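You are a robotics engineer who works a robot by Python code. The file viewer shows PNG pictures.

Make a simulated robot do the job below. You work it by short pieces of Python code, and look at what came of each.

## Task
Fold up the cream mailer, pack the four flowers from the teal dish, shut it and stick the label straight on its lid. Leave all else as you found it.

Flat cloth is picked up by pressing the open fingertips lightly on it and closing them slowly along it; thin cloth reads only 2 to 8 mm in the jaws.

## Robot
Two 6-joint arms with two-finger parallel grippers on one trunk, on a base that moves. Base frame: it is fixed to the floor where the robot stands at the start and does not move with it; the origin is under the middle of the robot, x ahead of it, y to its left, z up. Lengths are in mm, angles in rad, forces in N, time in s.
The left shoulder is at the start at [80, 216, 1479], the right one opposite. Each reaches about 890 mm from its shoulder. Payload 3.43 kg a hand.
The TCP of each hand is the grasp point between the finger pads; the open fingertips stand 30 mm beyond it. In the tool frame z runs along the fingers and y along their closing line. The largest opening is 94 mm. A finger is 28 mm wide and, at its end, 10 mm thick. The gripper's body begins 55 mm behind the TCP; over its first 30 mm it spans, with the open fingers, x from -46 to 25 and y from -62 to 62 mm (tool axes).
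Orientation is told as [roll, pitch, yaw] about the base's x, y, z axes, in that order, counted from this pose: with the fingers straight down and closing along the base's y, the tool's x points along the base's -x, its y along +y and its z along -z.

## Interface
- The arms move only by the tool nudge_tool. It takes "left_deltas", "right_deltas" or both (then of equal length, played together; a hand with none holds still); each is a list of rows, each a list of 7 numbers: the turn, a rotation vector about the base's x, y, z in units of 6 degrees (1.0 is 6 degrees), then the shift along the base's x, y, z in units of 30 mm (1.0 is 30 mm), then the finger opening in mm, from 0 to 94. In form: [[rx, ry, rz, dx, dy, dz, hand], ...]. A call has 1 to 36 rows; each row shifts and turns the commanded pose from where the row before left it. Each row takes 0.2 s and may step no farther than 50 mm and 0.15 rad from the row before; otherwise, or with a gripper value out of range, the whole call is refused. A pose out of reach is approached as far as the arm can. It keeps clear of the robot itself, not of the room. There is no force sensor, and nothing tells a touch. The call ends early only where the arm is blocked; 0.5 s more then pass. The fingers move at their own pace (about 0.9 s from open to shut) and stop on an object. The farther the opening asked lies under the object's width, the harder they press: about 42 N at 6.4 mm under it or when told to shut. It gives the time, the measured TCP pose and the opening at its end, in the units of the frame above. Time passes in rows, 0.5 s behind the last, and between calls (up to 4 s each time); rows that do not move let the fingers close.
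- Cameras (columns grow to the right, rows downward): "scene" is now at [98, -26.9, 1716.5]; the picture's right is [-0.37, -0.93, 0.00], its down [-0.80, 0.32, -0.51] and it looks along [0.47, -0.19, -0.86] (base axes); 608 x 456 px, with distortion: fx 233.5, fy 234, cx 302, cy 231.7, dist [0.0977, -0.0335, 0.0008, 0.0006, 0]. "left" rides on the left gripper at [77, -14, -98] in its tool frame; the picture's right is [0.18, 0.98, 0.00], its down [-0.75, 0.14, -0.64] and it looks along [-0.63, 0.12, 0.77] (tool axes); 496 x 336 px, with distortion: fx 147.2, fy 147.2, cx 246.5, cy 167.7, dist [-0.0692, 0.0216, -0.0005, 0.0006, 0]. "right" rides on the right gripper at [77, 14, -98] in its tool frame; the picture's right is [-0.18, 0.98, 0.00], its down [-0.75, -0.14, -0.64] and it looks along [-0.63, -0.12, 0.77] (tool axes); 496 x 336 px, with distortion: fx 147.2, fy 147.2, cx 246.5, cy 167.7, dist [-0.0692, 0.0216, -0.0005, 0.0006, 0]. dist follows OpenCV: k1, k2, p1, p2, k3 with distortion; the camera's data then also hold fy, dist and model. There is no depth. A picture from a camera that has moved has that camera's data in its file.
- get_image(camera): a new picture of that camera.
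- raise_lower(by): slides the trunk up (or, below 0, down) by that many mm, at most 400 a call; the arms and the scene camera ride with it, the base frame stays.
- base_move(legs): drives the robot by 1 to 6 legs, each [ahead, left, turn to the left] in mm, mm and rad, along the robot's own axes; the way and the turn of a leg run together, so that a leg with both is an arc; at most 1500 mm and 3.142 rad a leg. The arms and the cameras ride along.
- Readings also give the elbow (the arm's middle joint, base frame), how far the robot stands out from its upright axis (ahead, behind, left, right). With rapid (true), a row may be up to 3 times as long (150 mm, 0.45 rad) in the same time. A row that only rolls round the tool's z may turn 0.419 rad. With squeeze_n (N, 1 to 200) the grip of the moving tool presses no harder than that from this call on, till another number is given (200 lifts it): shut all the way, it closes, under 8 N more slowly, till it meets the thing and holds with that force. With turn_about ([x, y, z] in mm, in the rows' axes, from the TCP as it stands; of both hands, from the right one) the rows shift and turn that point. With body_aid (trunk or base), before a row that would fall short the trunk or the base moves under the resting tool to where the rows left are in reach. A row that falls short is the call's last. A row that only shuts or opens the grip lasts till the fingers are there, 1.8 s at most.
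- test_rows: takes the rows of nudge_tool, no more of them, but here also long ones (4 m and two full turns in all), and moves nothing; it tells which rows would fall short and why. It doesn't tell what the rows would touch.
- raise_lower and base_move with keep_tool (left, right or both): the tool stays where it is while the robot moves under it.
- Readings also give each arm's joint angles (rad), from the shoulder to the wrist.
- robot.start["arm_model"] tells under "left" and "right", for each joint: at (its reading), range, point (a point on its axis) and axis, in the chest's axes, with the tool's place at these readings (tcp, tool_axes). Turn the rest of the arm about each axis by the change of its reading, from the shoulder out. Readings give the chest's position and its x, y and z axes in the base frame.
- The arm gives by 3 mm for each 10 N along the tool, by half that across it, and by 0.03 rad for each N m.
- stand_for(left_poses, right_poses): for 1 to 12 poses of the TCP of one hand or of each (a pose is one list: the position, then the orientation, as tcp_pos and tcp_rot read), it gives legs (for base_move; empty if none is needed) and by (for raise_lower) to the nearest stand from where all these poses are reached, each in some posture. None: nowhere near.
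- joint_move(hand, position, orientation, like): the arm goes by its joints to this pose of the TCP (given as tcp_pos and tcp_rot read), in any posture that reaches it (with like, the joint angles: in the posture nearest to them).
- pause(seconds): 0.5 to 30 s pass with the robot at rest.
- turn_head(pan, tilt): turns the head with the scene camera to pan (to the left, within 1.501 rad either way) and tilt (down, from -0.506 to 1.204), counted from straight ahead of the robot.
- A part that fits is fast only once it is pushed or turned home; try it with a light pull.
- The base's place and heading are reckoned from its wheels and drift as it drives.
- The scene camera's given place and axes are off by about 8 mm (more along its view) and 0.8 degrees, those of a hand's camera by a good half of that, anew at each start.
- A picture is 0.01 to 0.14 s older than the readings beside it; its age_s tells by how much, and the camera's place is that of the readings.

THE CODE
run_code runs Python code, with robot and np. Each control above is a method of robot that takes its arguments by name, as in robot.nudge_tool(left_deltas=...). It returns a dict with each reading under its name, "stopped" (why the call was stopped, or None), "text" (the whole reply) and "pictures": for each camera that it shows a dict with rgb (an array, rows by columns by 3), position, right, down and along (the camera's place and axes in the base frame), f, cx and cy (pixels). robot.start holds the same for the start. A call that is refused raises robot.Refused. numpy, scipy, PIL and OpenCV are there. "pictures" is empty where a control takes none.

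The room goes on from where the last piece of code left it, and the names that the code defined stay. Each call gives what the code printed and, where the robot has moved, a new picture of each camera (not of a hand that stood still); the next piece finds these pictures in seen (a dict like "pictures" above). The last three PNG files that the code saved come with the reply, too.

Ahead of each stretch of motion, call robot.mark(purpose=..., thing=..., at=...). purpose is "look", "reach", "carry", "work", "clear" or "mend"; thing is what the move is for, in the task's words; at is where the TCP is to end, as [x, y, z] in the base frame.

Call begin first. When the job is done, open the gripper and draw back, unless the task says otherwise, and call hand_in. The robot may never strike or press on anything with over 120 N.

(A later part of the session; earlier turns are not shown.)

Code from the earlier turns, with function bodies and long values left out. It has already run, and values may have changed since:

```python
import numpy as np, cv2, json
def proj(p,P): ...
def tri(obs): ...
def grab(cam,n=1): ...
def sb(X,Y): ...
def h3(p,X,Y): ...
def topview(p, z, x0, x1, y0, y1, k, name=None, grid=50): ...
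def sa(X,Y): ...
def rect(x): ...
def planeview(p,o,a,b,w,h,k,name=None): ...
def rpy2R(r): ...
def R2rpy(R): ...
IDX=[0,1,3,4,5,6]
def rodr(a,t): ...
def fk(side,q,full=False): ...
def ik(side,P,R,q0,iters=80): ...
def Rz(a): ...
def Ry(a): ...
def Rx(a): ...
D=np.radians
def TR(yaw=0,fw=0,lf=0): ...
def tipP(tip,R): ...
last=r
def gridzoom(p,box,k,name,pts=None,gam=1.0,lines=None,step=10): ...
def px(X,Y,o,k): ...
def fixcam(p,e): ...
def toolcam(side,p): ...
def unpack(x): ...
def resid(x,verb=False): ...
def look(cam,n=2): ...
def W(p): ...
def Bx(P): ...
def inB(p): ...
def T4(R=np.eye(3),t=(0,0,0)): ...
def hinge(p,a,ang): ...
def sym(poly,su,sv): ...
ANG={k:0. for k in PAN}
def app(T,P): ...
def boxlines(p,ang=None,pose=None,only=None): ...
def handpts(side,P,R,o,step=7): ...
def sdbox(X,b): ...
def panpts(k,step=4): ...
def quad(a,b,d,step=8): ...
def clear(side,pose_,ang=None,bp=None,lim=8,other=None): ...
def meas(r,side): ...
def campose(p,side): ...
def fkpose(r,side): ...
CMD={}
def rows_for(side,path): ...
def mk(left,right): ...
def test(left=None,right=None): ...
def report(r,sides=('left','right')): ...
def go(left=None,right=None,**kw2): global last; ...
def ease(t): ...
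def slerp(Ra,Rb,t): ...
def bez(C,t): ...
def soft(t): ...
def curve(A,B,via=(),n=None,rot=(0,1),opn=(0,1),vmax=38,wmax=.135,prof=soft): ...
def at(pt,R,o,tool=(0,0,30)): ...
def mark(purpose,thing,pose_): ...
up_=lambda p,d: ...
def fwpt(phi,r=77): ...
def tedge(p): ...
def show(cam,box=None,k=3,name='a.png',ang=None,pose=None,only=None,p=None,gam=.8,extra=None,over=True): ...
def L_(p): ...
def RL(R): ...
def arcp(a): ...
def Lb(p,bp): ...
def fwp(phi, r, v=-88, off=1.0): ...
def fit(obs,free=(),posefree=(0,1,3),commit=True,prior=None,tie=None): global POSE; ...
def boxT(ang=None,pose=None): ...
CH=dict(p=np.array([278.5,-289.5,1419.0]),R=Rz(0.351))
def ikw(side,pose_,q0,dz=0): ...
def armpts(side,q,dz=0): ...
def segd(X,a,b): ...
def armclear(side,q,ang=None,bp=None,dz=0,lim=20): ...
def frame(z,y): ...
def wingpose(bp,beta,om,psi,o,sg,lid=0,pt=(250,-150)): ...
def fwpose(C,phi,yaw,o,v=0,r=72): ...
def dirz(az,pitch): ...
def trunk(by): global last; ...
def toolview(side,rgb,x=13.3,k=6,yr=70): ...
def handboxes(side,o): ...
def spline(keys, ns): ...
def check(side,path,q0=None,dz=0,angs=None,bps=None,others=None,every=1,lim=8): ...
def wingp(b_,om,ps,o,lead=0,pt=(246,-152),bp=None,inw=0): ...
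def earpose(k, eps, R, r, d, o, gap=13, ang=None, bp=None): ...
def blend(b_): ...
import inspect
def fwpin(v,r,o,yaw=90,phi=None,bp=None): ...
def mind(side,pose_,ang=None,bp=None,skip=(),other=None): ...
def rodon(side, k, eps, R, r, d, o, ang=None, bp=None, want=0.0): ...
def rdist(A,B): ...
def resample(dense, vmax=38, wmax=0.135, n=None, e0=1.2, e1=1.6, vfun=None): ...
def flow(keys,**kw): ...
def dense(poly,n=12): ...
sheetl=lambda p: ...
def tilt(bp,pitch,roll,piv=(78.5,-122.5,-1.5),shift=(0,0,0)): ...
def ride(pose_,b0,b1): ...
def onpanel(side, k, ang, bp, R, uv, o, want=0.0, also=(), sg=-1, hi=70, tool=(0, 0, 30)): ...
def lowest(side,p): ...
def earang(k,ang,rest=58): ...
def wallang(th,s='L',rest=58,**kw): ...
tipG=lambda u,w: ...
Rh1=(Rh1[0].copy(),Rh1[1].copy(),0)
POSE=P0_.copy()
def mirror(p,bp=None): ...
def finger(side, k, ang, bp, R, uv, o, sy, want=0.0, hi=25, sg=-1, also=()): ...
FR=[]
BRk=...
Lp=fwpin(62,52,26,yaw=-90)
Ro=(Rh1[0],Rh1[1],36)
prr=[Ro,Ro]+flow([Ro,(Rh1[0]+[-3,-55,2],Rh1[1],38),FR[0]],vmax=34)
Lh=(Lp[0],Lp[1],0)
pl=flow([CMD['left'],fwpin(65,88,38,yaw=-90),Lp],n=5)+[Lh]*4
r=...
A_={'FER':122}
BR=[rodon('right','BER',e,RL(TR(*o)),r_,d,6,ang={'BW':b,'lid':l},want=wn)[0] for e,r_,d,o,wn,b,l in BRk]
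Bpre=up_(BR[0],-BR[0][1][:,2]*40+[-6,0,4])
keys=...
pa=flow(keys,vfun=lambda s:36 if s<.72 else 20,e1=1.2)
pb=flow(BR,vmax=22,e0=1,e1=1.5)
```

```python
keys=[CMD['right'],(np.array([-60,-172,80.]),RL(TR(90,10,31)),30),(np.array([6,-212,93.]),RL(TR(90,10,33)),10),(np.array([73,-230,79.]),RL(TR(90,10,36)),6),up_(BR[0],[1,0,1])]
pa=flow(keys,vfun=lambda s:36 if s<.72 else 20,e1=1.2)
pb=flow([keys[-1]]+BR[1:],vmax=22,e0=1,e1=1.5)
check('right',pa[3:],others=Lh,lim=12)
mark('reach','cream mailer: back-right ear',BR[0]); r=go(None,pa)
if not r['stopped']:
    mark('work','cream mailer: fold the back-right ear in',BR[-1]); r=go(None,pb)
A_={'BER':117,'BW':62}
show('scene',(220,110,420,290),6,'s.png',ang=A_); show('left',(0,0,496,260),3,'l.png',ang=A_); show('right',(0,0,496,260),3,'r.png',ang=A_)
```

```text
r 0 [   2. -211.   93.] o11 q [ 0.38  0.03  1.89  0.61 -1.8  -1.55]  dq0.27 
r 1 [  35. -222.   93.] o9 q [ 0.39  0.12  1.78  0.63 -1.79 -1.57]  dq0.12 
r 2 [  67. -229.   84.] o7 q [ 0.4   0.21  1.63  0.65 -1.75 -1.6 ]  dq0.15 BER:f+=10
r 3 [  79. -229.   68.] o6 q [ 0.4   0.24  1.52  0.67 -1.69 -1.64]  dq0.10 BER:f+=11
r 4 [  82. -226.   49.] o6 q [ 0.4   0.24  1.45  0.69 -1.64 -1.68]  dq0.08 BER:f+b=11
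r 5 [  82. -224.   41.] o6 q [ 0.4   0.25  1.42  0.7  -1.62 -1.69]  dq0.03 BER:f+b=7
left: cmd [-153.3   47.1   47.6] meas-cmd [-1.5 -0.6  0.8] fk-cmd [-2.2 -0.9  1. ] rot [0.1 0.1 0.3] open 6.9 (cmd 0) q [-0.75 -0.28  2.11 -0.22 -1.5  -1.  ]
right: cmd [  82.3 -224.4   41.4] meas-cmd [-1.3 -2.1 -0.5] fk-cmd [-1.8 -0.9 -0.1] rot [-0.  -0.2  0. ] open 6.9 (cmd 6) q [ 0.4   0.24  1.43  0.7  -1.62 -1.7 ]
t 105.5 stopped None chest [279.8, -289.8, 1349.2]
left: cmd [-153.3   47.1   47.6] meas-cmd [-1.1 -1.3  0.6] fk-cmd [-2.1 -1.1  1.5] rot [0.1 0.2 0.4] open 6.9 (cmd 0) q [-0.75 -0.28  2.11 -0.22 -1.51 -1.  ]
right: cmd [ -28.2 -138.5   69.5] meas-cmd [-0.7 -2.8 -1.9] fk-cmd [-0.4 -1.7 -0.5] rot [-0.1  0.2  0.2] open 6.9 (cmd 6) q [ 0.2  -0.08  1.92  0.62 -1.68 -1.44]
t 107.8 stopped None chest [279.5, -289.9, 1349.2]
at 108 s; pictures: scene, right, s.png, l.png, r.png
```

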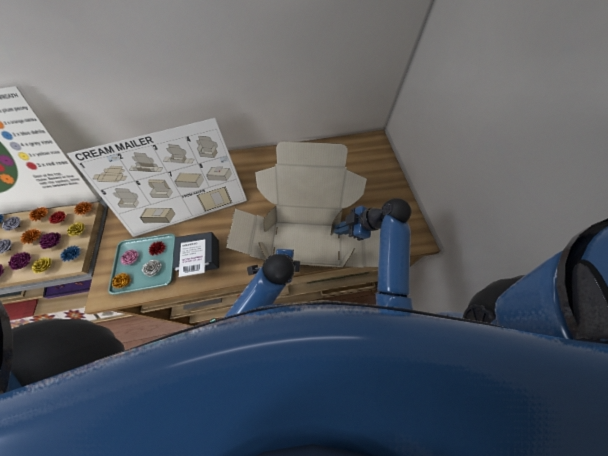

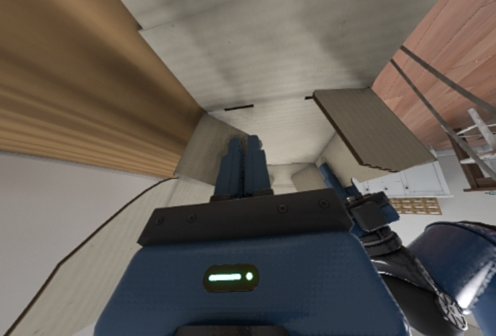

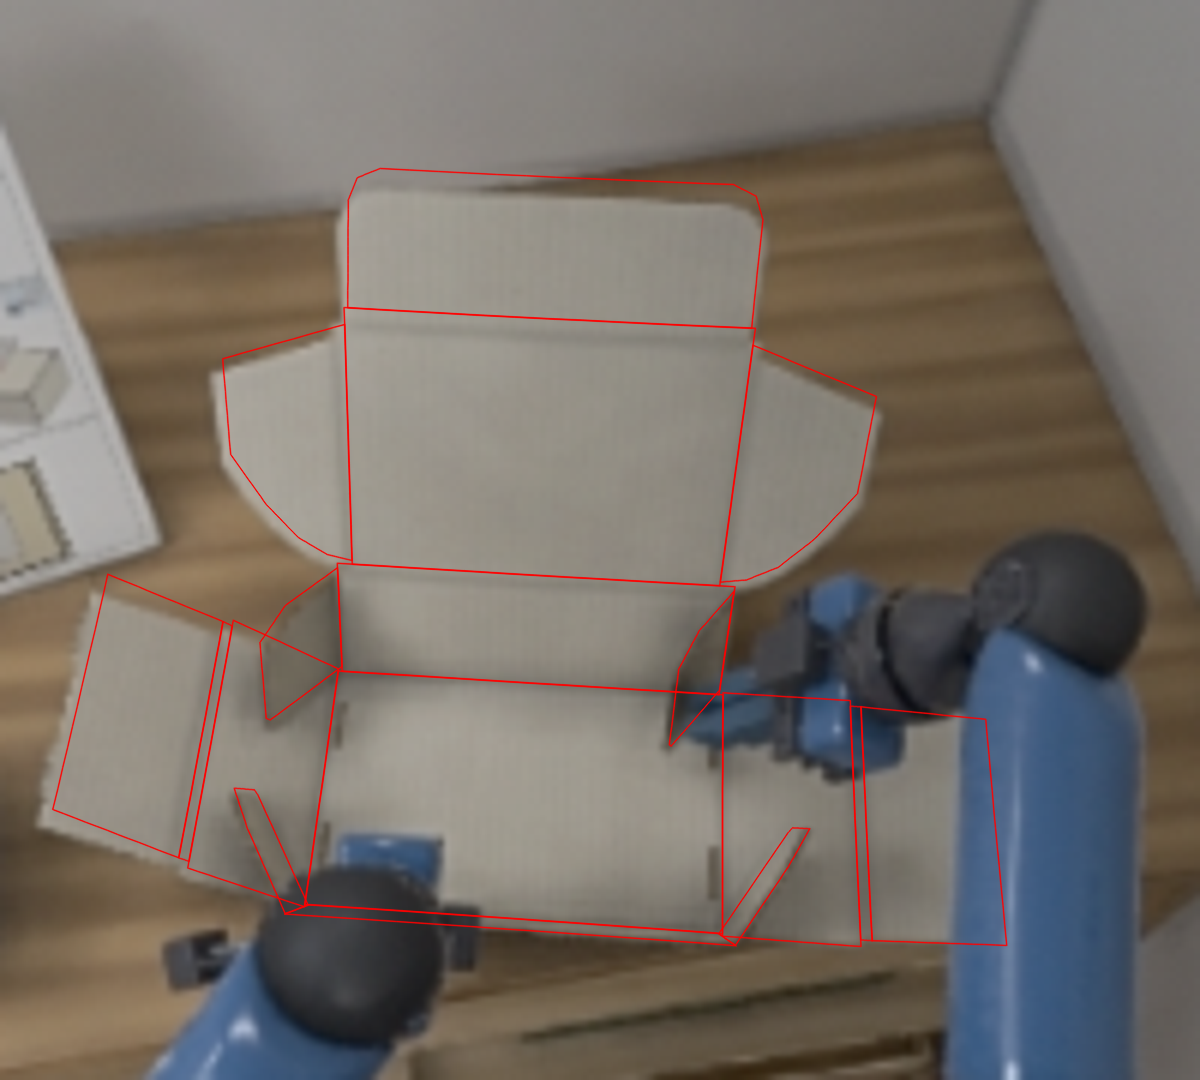

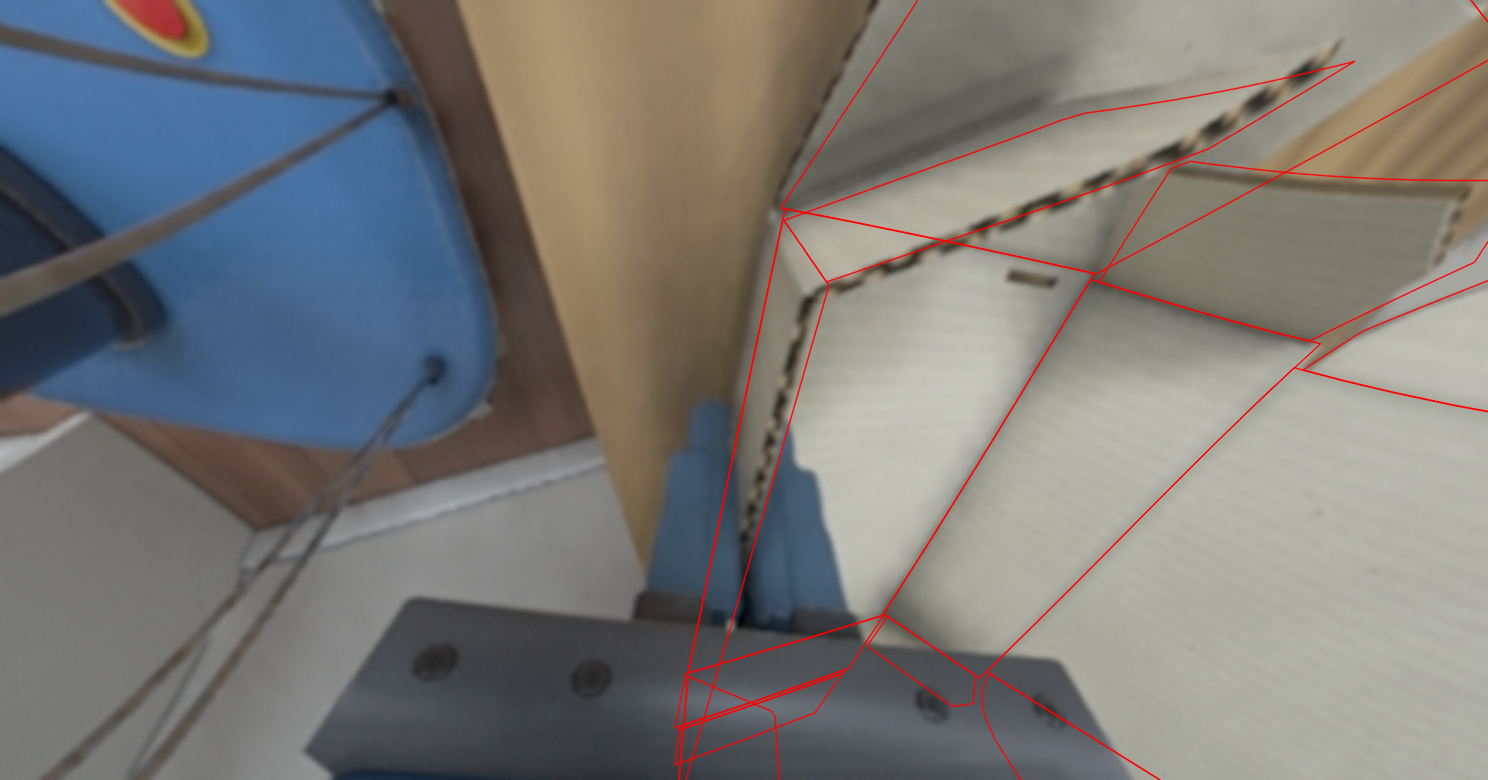

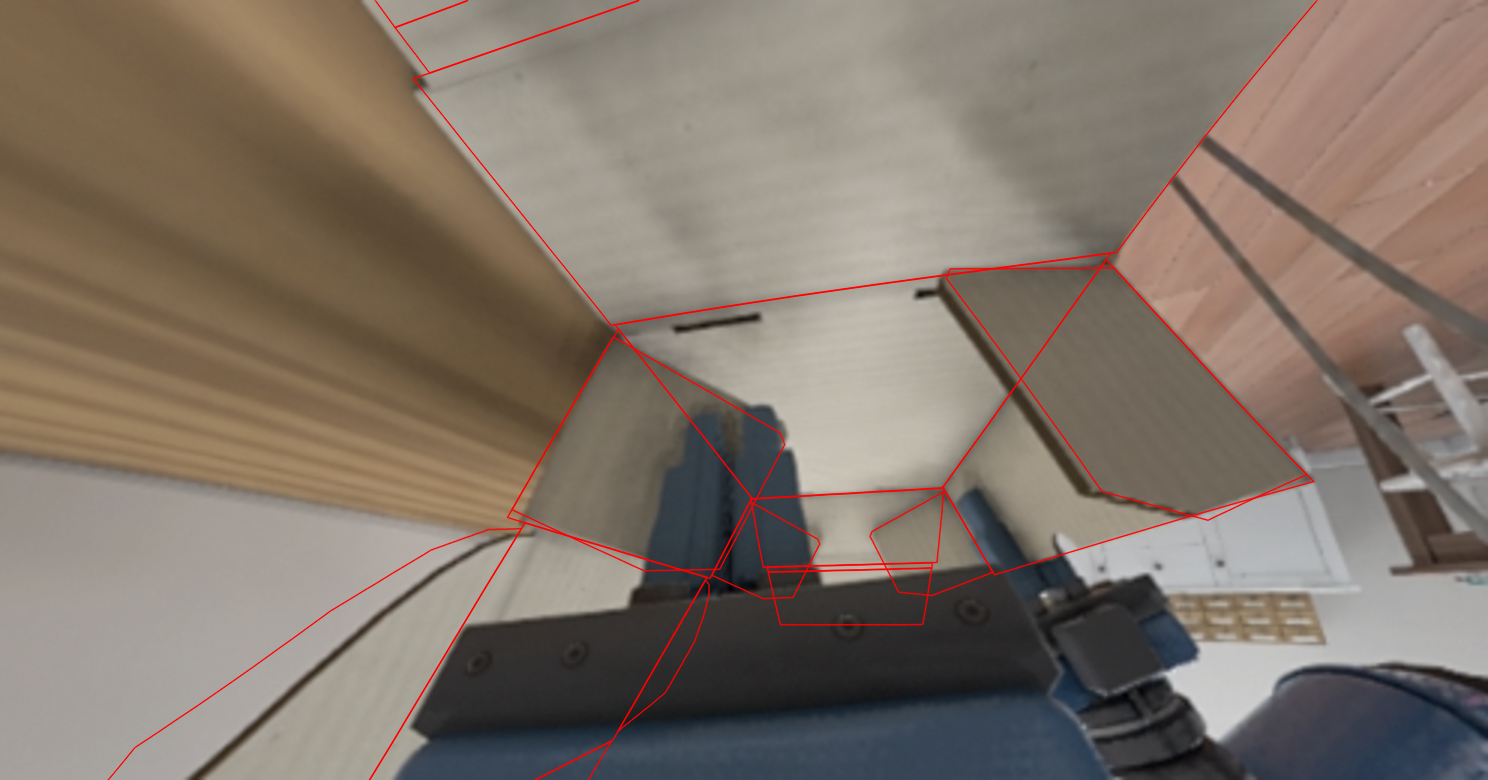

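```python
POSE[1]-=1.0
ANG.update(BER=59,BW=50,lid=-3,OL=38,FEL=60,BEL=61)
P1_=POSE.copy(); Lh=(CMD['left'][0].copy(),CMD['left'][1].copy(),0)
tl=lambda f:tilt(P1_,2.5*f,-4.8*f,piv=(78.5,122.5,-1.5)); BT=tl(1)
Rk=[(88,22,57,(90,10,35),0,62),(56,30,58,(90,14,34),0,53)]
Rp=[rodon('right','BER',e,RL(TR(*o)),r_,d,6,ang={'BW':b},want=wn)[0] for e,r_,d,o,wn,b in Rk]
tipG=lambda u,w:np.r_[app(boxT({},BT)['OR'],[u,-184,0])[:2],w]
R0=RL(TR(90,53,0)); G0=at(tipG(-104,15),R0,6); G1=at(tipG(-70,13.5),R0,6)
keys=[CMD['right']]+Rp+[(np.array([-34,-222,82.]),RL(TR(90,20,27)),6),(np.array([-118,-220,82.]),RL(TR(90,33,15)),6),(np.array([-188,-202,62.]),RL(TR(90,47,4)),6),G0]
prr=flow(keys,vfun=lambda s:20 if s<.36 else 38); n=len(prr)
bps=[P1_]*(n-7)+[tl(ease(i/7)) for i in range(1,8)]
pl=[ride(Lh,P1_,b) for b in bps]
q=check('right',prr,bps=bps,others=pl,lim=14); print(app(boxT({},BT)['OR'],[-80,-170,-1.5]),clear('right',G1,{},BT))
test(pl,prr)
```

```text
r 0 [ -30. -147.   70.] o6 q [ 0.22 -0.08  1.93  0.62 -1.69 -1.46]  dq0.02 BER:f-b=13
r 1 [ -29. -166.   70.] o6 q [ 0.28 -0.09  1.94  0.63 -1.7  -1.51]  dq0.06 BER:f-b=1
r 2 [ -19. -183.   70.] o6 q [ 0.33 -0.06  1.91  0.63 -1.7  -1.55]  dq0.05 BER:f+=-4
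r 3 [  -6. -198.   70.] o6 q [ 0.36 -0.04  1.88  0.63 -1.68 -1.57]  dq0.03 BER:f+=-2
r 4 [ -12. -216.   76.] o6 q [ 0.39 -0.08  1.96  0.58 -1.65 -1.6 ]  dq0.08 BER:f+=11
r 5 [ -47. -224.   84.] o6 q [ 0.39 -0.22  2.13  0.48 -1.59 -1.63]  dq0.17 
r 6 [ -83. -224.   85.] o6 q [ 0.37 -0.39  2.25  0.4  -1.44 -1.66]  dq0.17 
r 7 [-120. -220.   82.] o6 q [ 0.31 -0.57  2.33  0.31 -1.21 -1.67]  dq0.23 
r 8 [-156. -212.   78.] o6 q [ 0.16 -0.75  2.36  0.16 -0.92 -1.56]  dq0.29 
r 9 [-184. -204.   67.] o6 q [-0.22 -0.87  2.32 -0.33 -0.71 -0.98]  dq0.58 
r 10 [-190. -198.   44.] o6 q [-0.67 -0.85  2.19 -0.86 -0.84 -0.3 ]  dq0.68 
r 11 [-189. -196.   33.] o6 q [-0.77 -0.83  2.13 -0.96 -0.91 -0.16]  dq0.13 
[-140.49209757 -183.91541332   29.86614656] {'OR': ('f-', -3.5), 'SR': ('f-', 3.5)}
left_deltas 12 rows, max step 2.9 mm 0.02 rad
right_deltas 12 rows, max step 37.2 mm 0.134 rad
right hand would fall short: row 8, 9, 10, 11 (row 8: the arm would meet the robot's body; short by 29.0 mm and 0.105 rad; another posture of the arm reaches the last pose; with body_aid the robot looks for a place from which the rows are in reach)
at 108 s; pictures: scene
```

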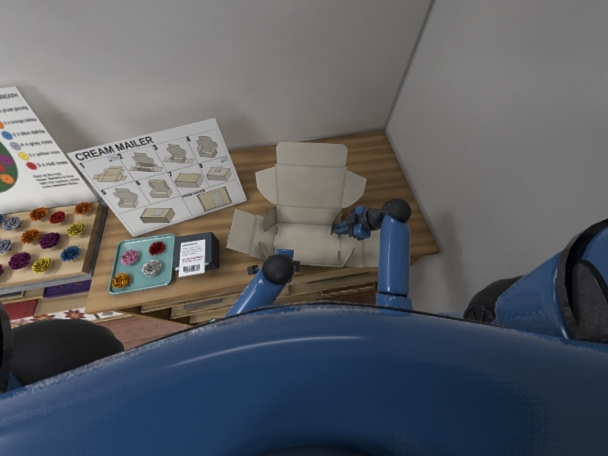

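```python
def Raz(az,pitch,roll=0):
    # right-hand rod: closing line in the vertical plane, camera to the right
    return RL(Rz(D(az))@TR(90,90-pitch,0)@Rz(D(roll)))
def ttext(left=None,right=None):
    kw,_=mk(left,right); return robot.test_rows(**kw)['text']
for az in (15,25,35,45):
    R0=Raz(az,37); z=R0[:,2].copy(); z[2]=0; z/=np.linalg.norm(z)
    G1=at(tipG(-69,13.5),R0,6); G0=up_(G1,-z*22+[-14,0,1.5])
    keys=[CMD['right']]+Rp+[(np.array([-34,-226,82.]),slerp(Rp[-1][1],R0,.25),6),(np.array([-112,-232,80.]),slerp(Rp[-1][1],R0,.6),6),(G0[0]+[4,-8,30],slerp(Rp[-1][1],R0,.92),6),G0]
    prr=flow(keys,vfun=lambda s:20 if s<.36 else 38)
    print(az,ttext(None,prr+[G1])); check('right',prr[-3:]+[G1],bps=BT,lim=10)
```

```text
15 right hand would fall short: row 8, 9, 10, 11, 12, 13 (row 8: the arm would meet the robot's body; short by 10.0 mm and 0.035 rad; the last pose is in reach with the trunk moved by 100.0 mm; with body_aid the robot looks for a place from which the rows are in reach)
r 0 [-178. -220.   69.] o6 q [ 0.62 -0.84  2.29  0.74 -0.91 -2.55]  dq1.10 
r 1 [-189. -211.   44.] o6 q [ 0.54 -0.88  2.18  0.84 -0.7  -2.7 ]  dq0.21 
r 2 [-189. -209.   33.] o6 q [ 0.47 -0.87  2.14  0.86 -0.61 -2.7 ]  dq0.09 
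r 3 [-153. -204.   32.] o6 q [ 0.24 -0.78  2.12  0.58 -0.52 -2.3 ]  dq0.40 OR:f-=-4 SR:f-=1 IR:f-=7
25 right hand would fall short: row 8, 9, 10, 11, 12, 13 (row 8: the arm would meet the robot's body; short by 10.0 mm and 0.035 rad; no clear posture reaches the last pose from here; it does with the base 100.0 mm ahead and 0.0 to the left; it does with the tool turned by [-0.122, -0.087, -0.209] rad about the base axes; with body_aid the robot looks for a place from which the rows are in reach)
r 0 [-175. -226.   70.] o6 q [ 0.85 -0.76  2.27  0.84 -1.23 -2.81]  dq1.37 
r 1 [-186. -219.   44.] o6 q [ 0.93 -0.79  2.17  0.94 -1.16 -3.  ] ERR 11 dq0.19 
r 2 [-186. -216.   33.] o6 q [ 0.91 -0.79  2.12  0.96 -1.12 -3.  ] ERR 21 dq0.04 
r 3 [-152. -208.   32.] o6 q [ 0.58 -0.73  2.1   0.89 -0.88 -2.83]  dq0.34 OR:f-=-4 SR:f-=-1 IR:f-=5
35 right hand would fall short: row 8, 9, 10, 11, 12, 13 (row 8: the arm would meet the robot's body; short by 10.0 mm and 0.035 rad; no clear posture reaches the last pose from here; it does with the base 100.0 mm ahead and 0.0 to the left; it does with the tool turned by [-0.227, -0.227, -0.419] rad about the base axes; with body_aid the robot looks for a place from which the rows are in reach)
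r 0 [-171. -233.   71.] o6 q [ 0.94 -0.66  2.23  0.86 -1.45 -2.92]  dq1.48 
r 1 [-182. -226.   44.] o6 q [ 1.02 -0.69  2.14  0.92 -1.42 -3.  ] ERR 31 dq0.10 OR:f-=9
r 2 [-182. -223.   33.] o6 q [ 1.02 -0.69  2.1   0.94 -1.38 -3.  ] ERR 42 dq0.04 
r 3 [-150. -211.   32.] o6 q [ 0.74 -0.65  2.08  0.93 -1.18 -3.  ] ERR 4 dq0.28 OR:f-=-4 SR:f-=-4 IR:f-=2
45 right hand would fall short: row 9, 10, 11, 12, 13, 14 (row 9: the arm would meet the robot's body; short by 19.0 mm and 0.087 rad; no clear posture reaches the last pose from here; it does with the base -71.0 mm ahead and -71.0 to the left; it does with the tool turned by [-0.175, -0.262, -0.419] rad about the base axes; with body_aid the robot looks for a place from which the rows are in reach)
r 0 [-168. -239.   70.] o6 q [ 0.97 -0.57  2.19  0.88 -1.63 -3.  ] ERR 2 dq1.56 
r 1 [-177. -233.   44.] o6 q [ 1.02 -0.59  2.1   0.91 -1.59 -3.  ] ERR 43 dq0.09 OR:f-=7 SR:f-=7 IR:f-=7
r 2 [-177. -230.   33.] o6 q [ 1.02 -0.59  2.06  0.92 -1.56 -3.  ] ERR 53 dq0.04 
r 3 [-147. -214.   32.] o6 q [ 0.8  -0.56  2.04  0.93 -1.4  -3.  ] ERR 25 dq0.22 OR:f-=-4 SR:f-=-3 IR:f-=-0
at 108 s; pictures: scene
```

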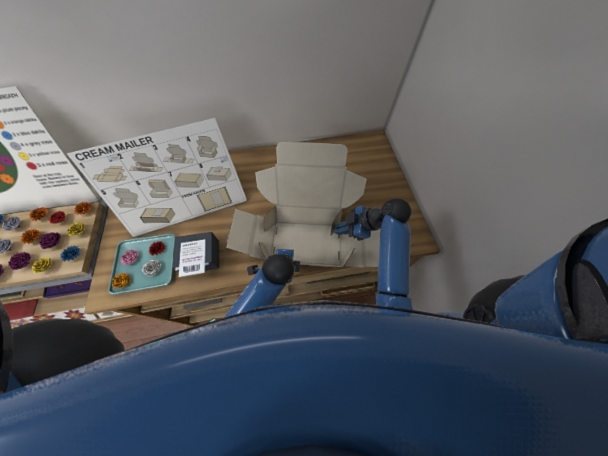

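```python
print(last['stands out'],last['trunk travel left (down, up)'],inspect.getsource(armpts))
def chestpts(side,q,dz=0):
    p=armpts(side,q,dz); return [(CH['R'].T@(W(x)-CH['p']-[0,0,dz])).round(0) for x in p]
def follow(side,path,dz=0,q0=None):
    q=np.array(last[side+'_joint angles'] if q0 is None else q0); out=[]
    for p in path: q,e=ikw(side,p,q,dz); out.append((q.copy(),e))
    return out
def mkpath(az,pitch,du=0):
    R0=Raz(az,pitch); z=R0[:,2].copy(); z[2]=0; z/=np.linalg.norm(z)
    G1=at(tipG(-69,13.5)+[du,0,0],R0,6); G0=up_(G1,-z*16+[-14,0,1.5])
    keys=[CMD['right']]+Rp+[(np.array([-34+du*.5,-226,82.]),slerp(Rp[-1][1],R0,.25),6),(np.array([-112+du,-226,80.]),slerp(Rp[-1][1],R0,.6),6),(G0[0]+[4,-6,30],slerp(Rp[-1][1],R0,.92),6),G0]
    return flow(keys,vfun=lambda s:20 if s<.36 else 38)+[G1]
for az,pitch,du,dz in [(0,37,0,0),(15,37,0,0),(0,37,0,110),(-10,37,0,0),(-10,37,0,110),(0,40,50,0),(0,40,50,110)]:
    pth=mkpath(az,pitch,du); print(az,pitch,du,dz, ttext(None,pth)[:100] if dz==0 else '')
    for i,(q,e) in list(enumerate(follow('right',pth,dz)))[6:]:
        c=chestpts('right',q,dz); print('   ',i,q[IDX].round(2),'elbow',c[2],'wrist',c[3],round(e))
```

```text
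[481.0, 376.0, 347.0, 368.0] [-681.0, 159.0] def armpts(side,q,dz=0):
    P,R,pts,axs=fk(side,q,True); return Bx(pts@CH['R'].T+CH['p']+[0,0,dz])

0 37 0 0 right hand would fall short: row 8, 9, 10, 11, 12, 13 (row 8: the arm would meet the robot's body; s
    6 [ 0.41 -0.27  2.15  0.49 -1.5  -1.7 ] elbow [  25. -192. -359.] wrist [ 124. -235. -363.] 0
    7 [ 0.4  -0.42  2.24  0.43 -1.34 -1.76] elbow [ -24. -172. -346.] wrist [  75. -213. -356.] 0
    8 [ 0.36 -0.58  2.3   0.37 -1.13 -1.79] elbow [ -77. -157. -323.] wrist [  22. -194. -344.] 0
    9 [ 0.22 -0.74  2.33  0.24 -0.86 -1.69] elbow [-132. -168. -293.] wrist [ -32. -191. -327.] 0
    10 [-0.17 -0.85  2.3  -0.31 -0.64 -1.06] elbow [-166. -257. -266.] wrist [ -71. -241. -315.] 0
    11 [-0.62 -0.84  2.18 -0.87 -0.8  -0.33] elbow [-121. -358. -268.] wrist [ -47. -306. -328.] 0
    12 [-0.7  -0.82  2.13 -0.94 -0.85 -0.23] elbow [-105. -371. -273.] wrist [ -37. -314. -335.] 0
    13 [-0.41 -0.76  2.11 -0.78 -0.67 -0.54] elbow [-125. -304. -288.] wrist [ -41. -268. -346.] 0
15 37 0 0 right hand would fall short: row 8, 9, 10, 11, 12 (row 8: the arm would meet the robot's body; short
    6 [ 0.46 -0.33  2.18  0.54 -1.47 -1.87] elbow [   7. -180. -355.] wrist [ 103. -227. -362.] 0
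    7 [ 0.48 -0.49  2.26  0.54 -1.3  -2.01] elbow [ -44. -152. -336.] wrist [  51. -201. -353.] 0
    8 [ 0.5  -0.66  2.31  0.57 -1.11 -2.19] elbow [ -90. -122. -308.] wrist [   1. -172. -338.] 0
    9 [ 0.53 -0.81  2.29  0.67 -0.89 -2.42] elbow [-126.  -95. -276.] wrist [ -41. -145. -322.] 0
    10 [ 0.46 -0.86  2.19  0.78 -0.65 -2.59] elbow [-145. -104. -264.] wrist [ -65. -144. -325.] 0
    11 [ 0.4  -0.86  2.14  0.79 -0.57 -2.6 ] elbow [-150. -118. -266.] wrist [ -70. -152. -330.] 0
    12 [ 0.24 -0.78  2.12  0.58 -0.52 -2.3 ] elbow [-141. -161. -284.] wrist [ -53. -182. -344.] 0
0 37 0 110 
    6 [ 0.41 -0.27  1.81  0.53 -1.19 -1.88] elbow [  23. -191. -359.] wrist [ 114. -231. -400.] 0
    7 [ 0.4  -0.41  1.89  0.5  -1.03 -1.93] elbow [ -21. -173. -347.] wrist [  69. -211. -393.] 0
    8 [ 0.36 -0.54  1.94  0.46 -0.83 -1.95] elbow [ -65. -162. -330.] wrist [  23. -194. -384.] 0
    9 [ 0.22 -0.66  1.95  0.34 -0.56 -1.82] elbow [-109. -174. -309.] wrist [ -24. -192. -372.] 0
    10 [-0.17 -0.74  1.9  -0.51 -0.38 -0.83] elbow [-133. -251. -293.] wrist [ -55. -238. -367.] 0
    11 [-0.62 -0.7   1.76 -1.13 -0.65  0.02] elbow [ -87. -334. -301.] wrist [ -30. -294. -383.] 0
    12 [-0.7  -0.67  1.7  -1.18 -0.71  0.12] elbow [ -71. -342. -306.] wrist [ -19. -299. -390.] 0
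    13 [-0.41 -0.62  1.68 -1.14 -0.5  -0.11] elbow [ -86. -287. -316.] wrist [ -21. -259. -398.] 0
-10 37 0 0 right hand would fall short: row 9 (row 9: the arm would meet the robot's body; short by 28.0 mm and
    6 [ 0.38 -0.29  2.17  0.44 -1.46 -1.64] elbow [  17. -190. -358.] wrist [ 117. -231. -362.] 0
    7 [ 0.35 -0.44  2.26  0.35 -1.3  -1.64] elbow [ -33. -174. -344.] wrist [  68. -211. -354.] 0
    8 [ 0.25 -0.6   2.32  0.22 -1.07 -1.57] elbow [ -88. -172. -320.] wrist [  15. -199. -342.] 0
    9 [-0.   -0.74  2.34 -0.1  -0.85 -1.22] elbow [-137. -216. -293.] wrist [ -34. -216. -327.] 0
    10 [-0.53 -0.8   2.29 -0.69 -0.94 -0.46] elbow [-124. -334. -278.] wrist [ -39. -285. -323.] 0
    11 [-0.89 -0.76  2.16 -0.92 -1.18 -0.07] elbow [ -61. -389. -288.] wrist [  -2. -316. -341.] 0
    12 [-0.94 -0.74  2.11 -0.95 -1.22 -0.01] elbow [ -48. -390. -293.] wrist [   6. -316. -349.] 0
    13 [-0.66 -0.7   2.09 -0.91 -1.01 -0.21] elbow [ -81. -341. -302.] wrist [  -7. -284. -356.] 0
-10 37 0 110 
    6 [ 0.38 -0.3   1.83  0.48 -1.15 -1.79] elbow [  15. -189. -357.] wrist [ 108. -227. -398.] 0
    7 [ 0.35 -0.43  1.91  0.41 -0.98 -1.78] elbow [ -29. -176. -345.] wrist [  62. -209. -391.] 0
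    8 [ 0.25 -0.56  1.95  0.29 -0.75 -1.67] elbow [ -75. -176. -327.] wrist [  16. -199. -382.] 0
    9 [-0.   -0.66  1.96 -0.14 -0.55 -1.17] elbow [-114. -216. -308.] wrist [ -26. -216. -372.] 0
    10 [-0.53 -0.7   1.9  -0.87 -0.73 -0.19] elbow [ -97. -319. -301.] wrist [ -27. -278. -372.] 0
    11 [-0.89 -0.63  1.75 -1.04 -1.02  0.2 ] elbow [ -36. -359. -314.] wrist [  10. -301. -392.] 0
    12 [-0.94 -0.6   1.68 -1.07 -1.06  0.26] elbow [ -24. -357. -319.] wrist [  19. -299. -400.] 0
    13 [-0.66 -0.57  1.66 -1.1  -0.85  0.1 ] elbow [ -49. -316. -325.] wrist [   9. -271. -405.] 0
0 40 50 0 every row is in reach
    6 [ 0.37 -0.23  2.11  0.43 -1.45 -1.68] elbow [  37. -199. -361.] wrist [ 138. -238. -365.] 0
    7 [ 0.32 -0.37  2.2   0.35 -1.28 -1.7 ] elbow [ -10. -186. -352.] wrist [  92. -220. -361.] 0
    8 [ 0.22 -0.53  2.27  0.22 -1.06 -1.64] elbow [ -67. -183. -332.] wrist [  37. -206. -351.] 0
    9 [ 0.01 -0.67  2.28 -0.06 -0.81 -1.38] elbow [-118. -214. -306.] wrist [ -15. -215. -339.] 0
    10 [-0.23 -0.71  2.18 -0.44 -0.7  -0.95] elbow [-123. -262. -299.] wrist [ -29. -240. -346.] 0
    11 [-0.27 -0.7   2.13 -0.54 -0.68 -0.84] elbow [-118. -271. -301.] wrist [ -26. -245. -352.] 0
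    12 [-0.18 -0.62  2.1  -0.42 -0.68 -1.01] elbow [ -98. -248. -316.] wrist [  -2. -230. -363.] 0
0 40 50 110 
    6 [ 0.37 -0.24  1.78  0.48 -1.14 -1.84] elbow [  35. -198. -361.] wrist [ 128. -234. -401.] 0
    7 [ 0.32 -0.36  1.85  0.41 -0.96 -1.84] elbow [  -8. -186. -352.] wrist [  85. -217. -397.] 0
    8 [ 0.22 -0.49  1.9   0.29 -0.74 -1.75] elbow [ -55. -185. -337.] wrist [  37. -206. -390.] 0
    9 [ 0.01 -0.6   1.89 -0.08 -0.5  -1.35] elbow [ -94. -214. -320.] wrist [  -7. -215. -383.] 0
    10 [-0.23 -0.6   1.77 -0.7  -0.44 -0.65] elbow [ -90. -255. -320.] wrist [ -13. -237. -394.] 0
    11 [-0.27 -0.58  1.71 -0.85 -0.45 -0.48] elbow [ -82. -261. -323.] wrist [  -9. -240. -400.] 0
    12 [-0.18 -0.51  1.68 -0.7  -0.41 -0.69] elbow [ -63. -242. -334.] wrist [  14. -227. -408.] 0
at 108 s; pictures: scene
```

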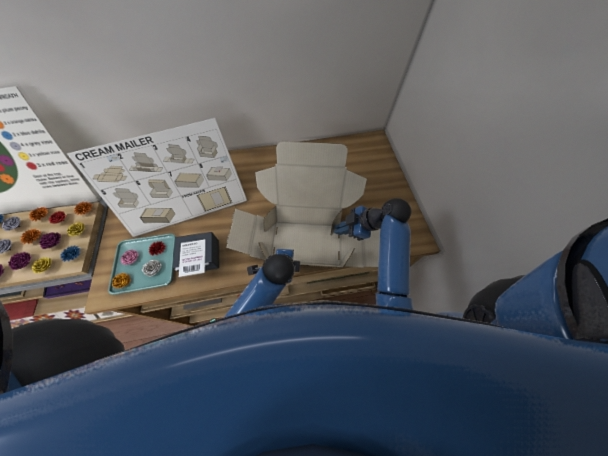

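```python
ql=np.array(last['left_joint angles']); qr=np.array(last['right_joint angles'])
for u0 in (-56,-8):
  for dz in (0,80,130):
    out=[]
    for s_,P,R,q0 in [('left',(u0+25,125,135),TR(-90,0,-18),ql),('left',(u0,105,97),TR(-90,0,-12),ql),('right',(u0,-250,120),TR(0,10,30),qr),('right',(u0,-150,165),TR(0,10,30),qr),('right',(u0,-125,120),TR(0,10,10),qr),('right',(u0,-135,65),TR(0,10,0),qr),('right',(u0,-135,65),TR(180,10,0),qr)]:
        q,e=ikw(s_,(np.array(P,float),R,0),q0,dz); out.append(f"{q[5]:.2f}/{q[6]:.2f}{'!' if e>1 else ''}")
    print(u0,dz,out)
```

```text
-56 0 ['-2.01/-1.38!', '-1.98/-1.36', '-1.99/-0.07', '-1.96/0.27', '-1.91/0.32', '-1.78/0.31', '-1.78/-2.84']
-56 80 ['-1.83/-1.47', '-1.74/-1.41', '-1.77/-0.22', '-1.73/0.13', '-1.64/0.28', '-1.53/0.32', '-1.53/-2.82']
-56 130 ['-1.69/-1.52', '-1.59/-1.44', '-1.64/-0.30', '-1.59/0.04', '-1.49/0.26', '-1.37/0.33', '-1.37/-2.81']
-8 0 ['-2.01/-1.40', '-1.94/-1.38', '-1.95/-0.04', '-1.95/0.27', '-1.89/0.28', '-1.77/0.27', '-1.77/-2.88']
-8 80 ['-1.79/-1.48', '-1.71/-1.43', '-1.74/-0.18', '-1.73/0.13', '-1.64/0.25', '-1.52/0.28', '-1.52/-2.86']
-8 130 ['-1.64/-1.53', '-1.55/-1.47', '-1.61/-0.26', '-1.59/0.05', '-1.49/0.23', '-1.36/0.29', '-1.36/-2.86']
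at 108 s; pictures: none, as the robot has not moved
```

```python
DU=48
P2_=P1_.copy(); P2_[0]+=DU
tl=lambda f,g=1:tilt(P1_,2.5*f,-5*f,piv=(78.5,122.5,-1.5),shift=(DU*g,0,0)); BT=tl(1)
R0=Raz(-3,38); G1=at(tipG(-70,13.2),R0,6); G0=at(tipG(-102,15),R0,6)
keys=[CMD['right']]+Rp+[(np.array([-22,-222,82.]),RL(TR(90,20,26)),6),(np.array([-84,-220,82.]),RL(TR(90,33,13)),6),(G0[0]+[0,-4,30],slerp(RL(TR(90,33,13)),R0,.75),6),G0]
prr=flow(keys,vfun=lambda s:19 if s<.42 else 26,wmax=.1); n=len(prr)
bps=[P1_]*4+[tl(ease(max(0,(i-(n-4-8))/8)),ease(i/(n-4))) for i in range(1,n-3)]
pl=[ride(Lh,P1_,b) for b in bps]
q=check('right',prr,bps=bps,others=pl,lim=14); print(app(boxT({},BT)['OR'],[-80,-170,-1.5]),clear('right',G1,{},BT),lowest('right',G1))
print(ttext(pl+[pl[-1]],prr+[G1]))
POSE=P2_.copy()
Gk=[(48,-67,60,(90,51,5)),(70,-63,58,(90,46,17)),(91,-55,58,(90,40,28))]
Gp=[]
for th,u,rho,o in Gk:
    a=wallang(th,'R'); p,g=onpanel('right','OR',a,None,RL(TR(*o)),(u,-122.5-rho),6,also=('SR',)); Gp.append(p)
    print(th,round(g),p[0].round(0),lowest('right',p)[:5],clear('right',p,a,lim=12,other=ride(Lh,P1_,P2_)))
POSE=P1_.copy()
print(ttext(None,prr+[G1]+flow([G1]+Gp,vmax=13,wmax=.1)))
```

```text
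r 0 [ -30. -146.   70.] o6 q [ 0.22 -0.08  1.93  0.62 -1.68 -1.46]  dq0.02 BER:f-b=13
r 1 [ -30. -164.   70.] o6 q [ 0.28 -0.09  1.94  0.62 -1.7  -1.5 ]  dq0.06 BER:f-b=1
r 2 [ -22. -180.   70.] o6 q [ 0.32 -0.07  1.92  0.63 -1.7  -1.54]  dq0.05 BER:f-=-4
r 3 [ -10. -194.   70.] o6 q [ 0.36 -0.05  1.89  0.63 -1.68 -1.57]  dq0.03 BER:f+=-4
r 4 [  -2. -210.   73.] o6 q [ 0.38 -0.04  1.9   0.6  -1.66 -1.59]  dq0.03 BER:f+=9
r 5 [ -14. -219.   79.] o6 q [ 0.38 -0.1   2.    0.53 -1.64 -1.6 ]  dq0.10 
r 6 [ -31. -224.   84.] o6 q [ 0.37 -0.18  2.1   0.46 -1.59 -1.61]  dq0.10 
r 7 [ -49. -225.   84.] o6 q [ 0.34 -0.27  2.18  0.38 -1.5  -1.62]  dq0.09 
r 8 [ -68. -223.   83.] o6 q [ 0.3  -0.37  2.24  0.31 -1.38 -1.62]  dq0.12 
r 9 [ -88. -219.   82.] o6 q [ 0.24 -0.48  2.29  0.23 -1.23 -1.59]  dq0.15 
r 10 [-108. -213.   80.] o6 q [ 0.13 -0.59  2.32  0.12 -1.05 -1.5 ]  dq0.17 
r 11 [-126. -205.   76.] o6 q [-0.02 -0.68  2.31 -0.08 -0.88 -1.3 ]  dq0.20 
r 12 [-138. -199.   63.] o6 q [-0.23 -0.73  2.25 -0.4  -0.78 -0.95]  dq0.35 
r 13 [-139. -196.   41.] o6 q [-0.37 -0.72  2.15 -0.66 -0.75 -0.65]  dq0.30 OR:f-=14
r 14 [-138. -195.   33.] o6 q [-0.41 -0.71  2.11 -0.74 -0.75 -0.56]  dq0.09 
[ -92.44504471 -183.82961716   30.88246391] {'OR': ('f-', -3.2), 'SR': ('f-', 4.2)} [15.6, 31.9, 3.7, 17.5, 16.7, 35.1, 81.7, 57.2]
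every row is in reach
48 33 [-105. -203.   41.] [23.5, 40.2, 11.9, 26.1, 25.5] {'OR': ('f-b', 1.5), 'SR': ('f-b', 3.9), 'IR': ('f-b', 7.7)}
70 17 [ -98. -179.   69.] [46.7, 64.7, 36.4, 52.2, 55.2] {'OR': ('f-', 1.8), 'SR': ('f-', 1.5), 'IR': ('f-b', 1.0)}
91 17 [ -87. -165.   79.] [53.4, 72.2, 44.9, 61.8, 68.9] {'FER': ('f+', 3.6), 'OR': ('f+', 1.5), 'SR': ('f+', 11.2)}
every row is in reach
at 108 s; pictures: scene
```

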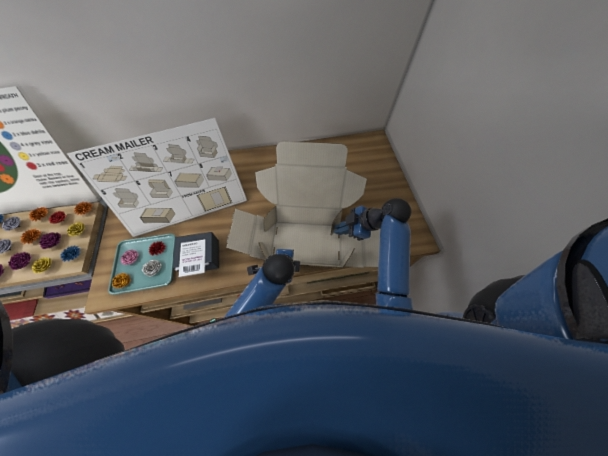

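```python
mark('reach','cream mailer: under the right side wall',G0)
r=go(pl,prr)
POSE=BT.copy()
show('scene',(220,100,420,280),6,'s.png'); show('left',(0,0,496,260),3,'l.png'); show('right',(0,0,496,260),3,'r.png')
```

```text
left: cmd [-102.7   51.5   60.4] meas-cmd [-0.7 -1.4  1.6] fk-cmd [-1.3 -1.1  1.6] rot [-0.1 -0.   0.2] open 6.9 (cmd 0) q [-0.57 -0.15  2.06 -0.07 -1.54 -1.15]
right: cmd [-138.3 -195.    33.5] meas-cmd [ 0.3 -0.7 -1.2] fk-cmd [-0.3 -1.1 -1.4] rot [-0.   0.2  0.3] open 6.9 (cmd 6) q [-0.4  -0.71  2.11 -0.74 -0.74 -0.56]
t 111.2 stopped None chest [279.6, -289.5, 1349.2]
at 111 s; pictures: scene, right, left, s.png, l.png, r.png
```

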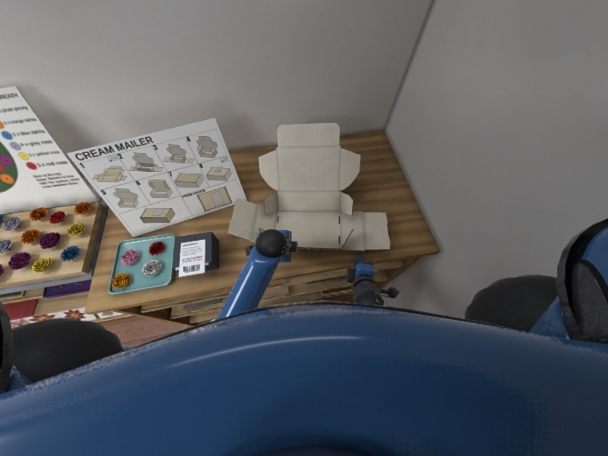

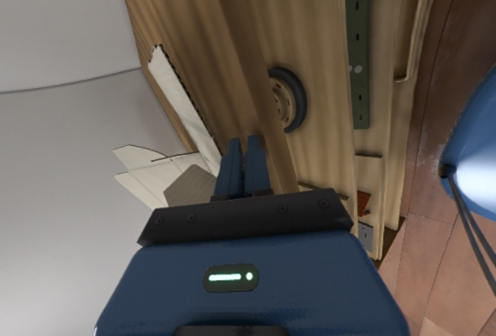

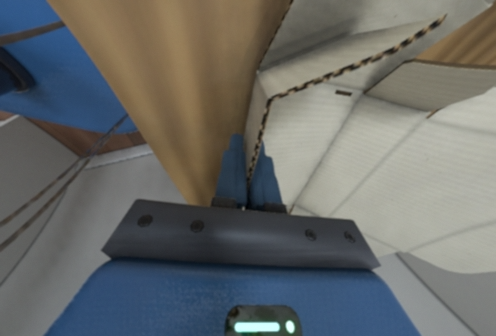

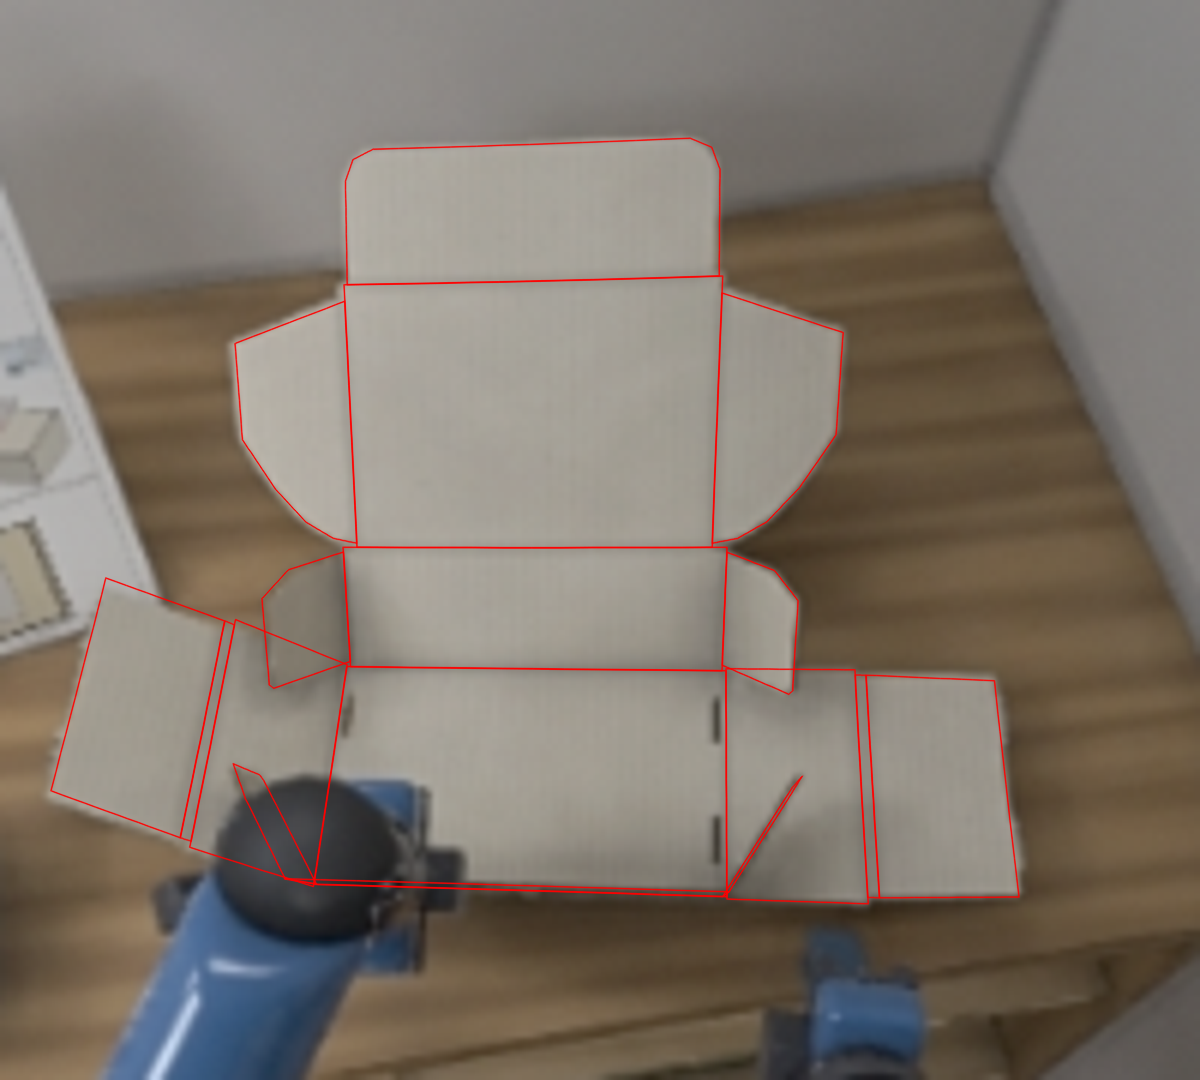

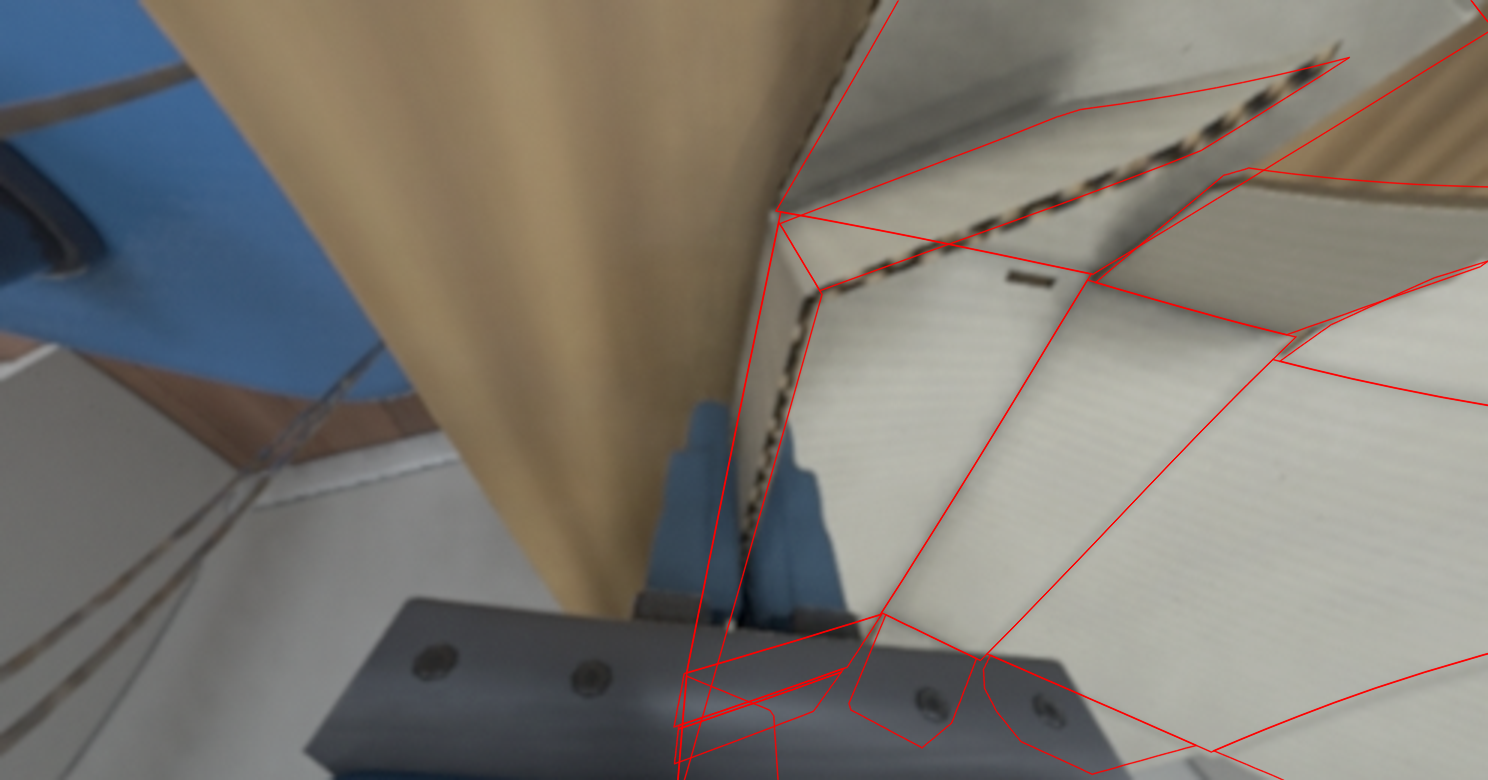

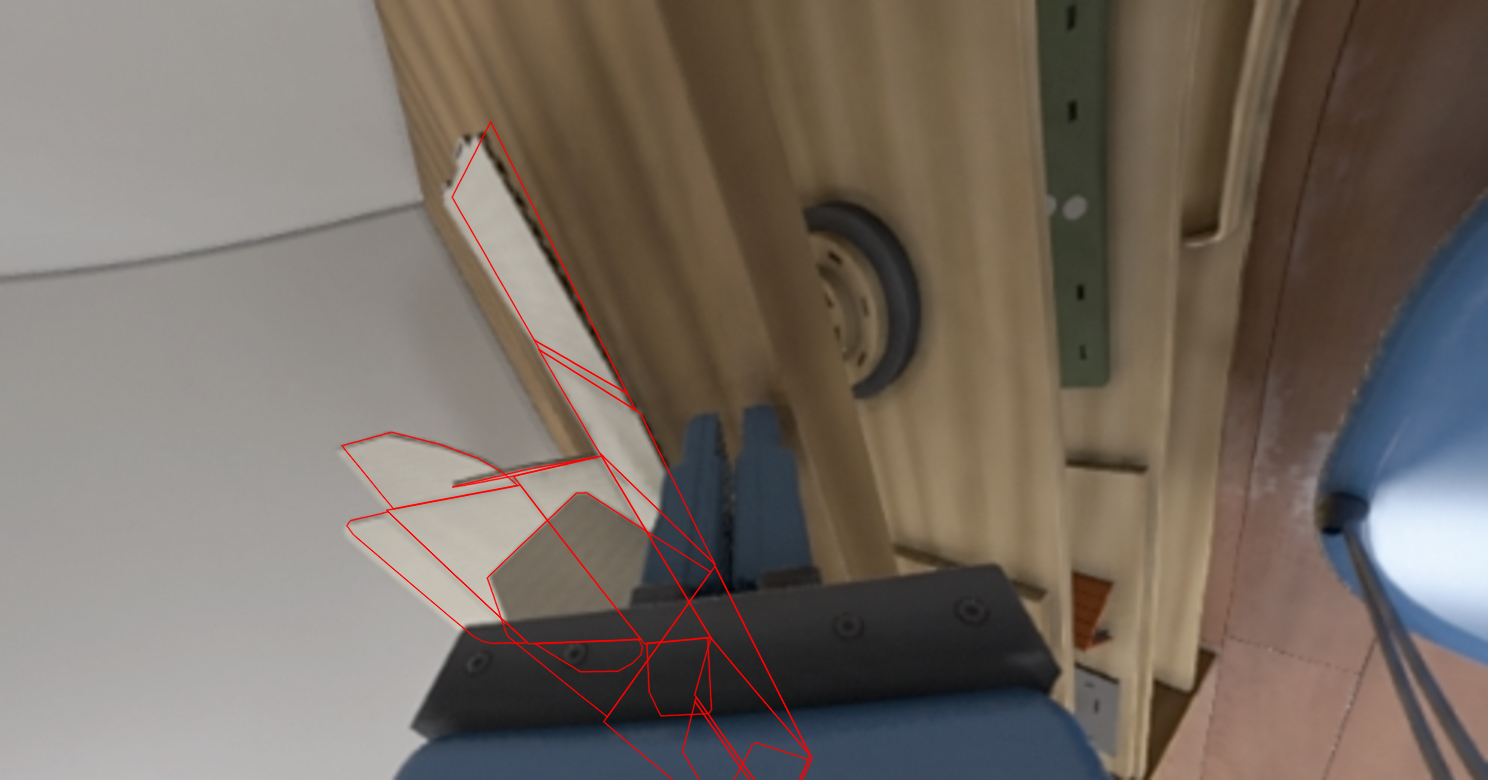

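```python
G1=up_(G1,[0,0,.8])
pa=curve(CMD['right'],G1,n=3)
pb=flow([G1]+Gp,vmax=12,wmax=.1,e0=1.5,e1=1.5)
bps=[BT]*3+[tl(1-ease(i/6)) for i in range(1,7)]
pl=[ride(Lh,P1_,b) for b in bps]
mark('work','cream mailer: raise the right side wall',Gp[-1])
r=go(pl,pa+pb)
POSE=P2_.copy(); ANG.update(OL=36)
A_=wallang(90,'R')
show('scene',(220,100,420,280),6,'s.png',ang=A_); show('left',(0,0,496,260),3,'l.png',ang=A_); show('right',(0,0,496,260),3,'r.png',ang=A_)
```

```text
left: cmd [-105.3   47.1   47.6] meas-cmd [-0.4 -0.   2.2] fk-cmd [-1.  -0.2  2.6] rot [-0.6 -0.2  0.9] open 7.0 (cmd 0) q [-0.65 -0.17  2.02 -0.18 -1.49 -1.08]
right: cmd [ -87.4 -164.5   78.6] meas-cmd [-2.1 -2.2 -0.7] fk-cmd [-1.4 -2.1  0.2] rot [-0.2 -0.1  0.1] open 7.1 (cmd 6) q [ 0.15 -0.55  2.23  0.44 -0.96 -1.5 ]
t 113.8 stopped None chest [279.9, -289.8, 1349.2]
at 114 s; pictures: scene, right, left, s.png, l.png, r.png
```

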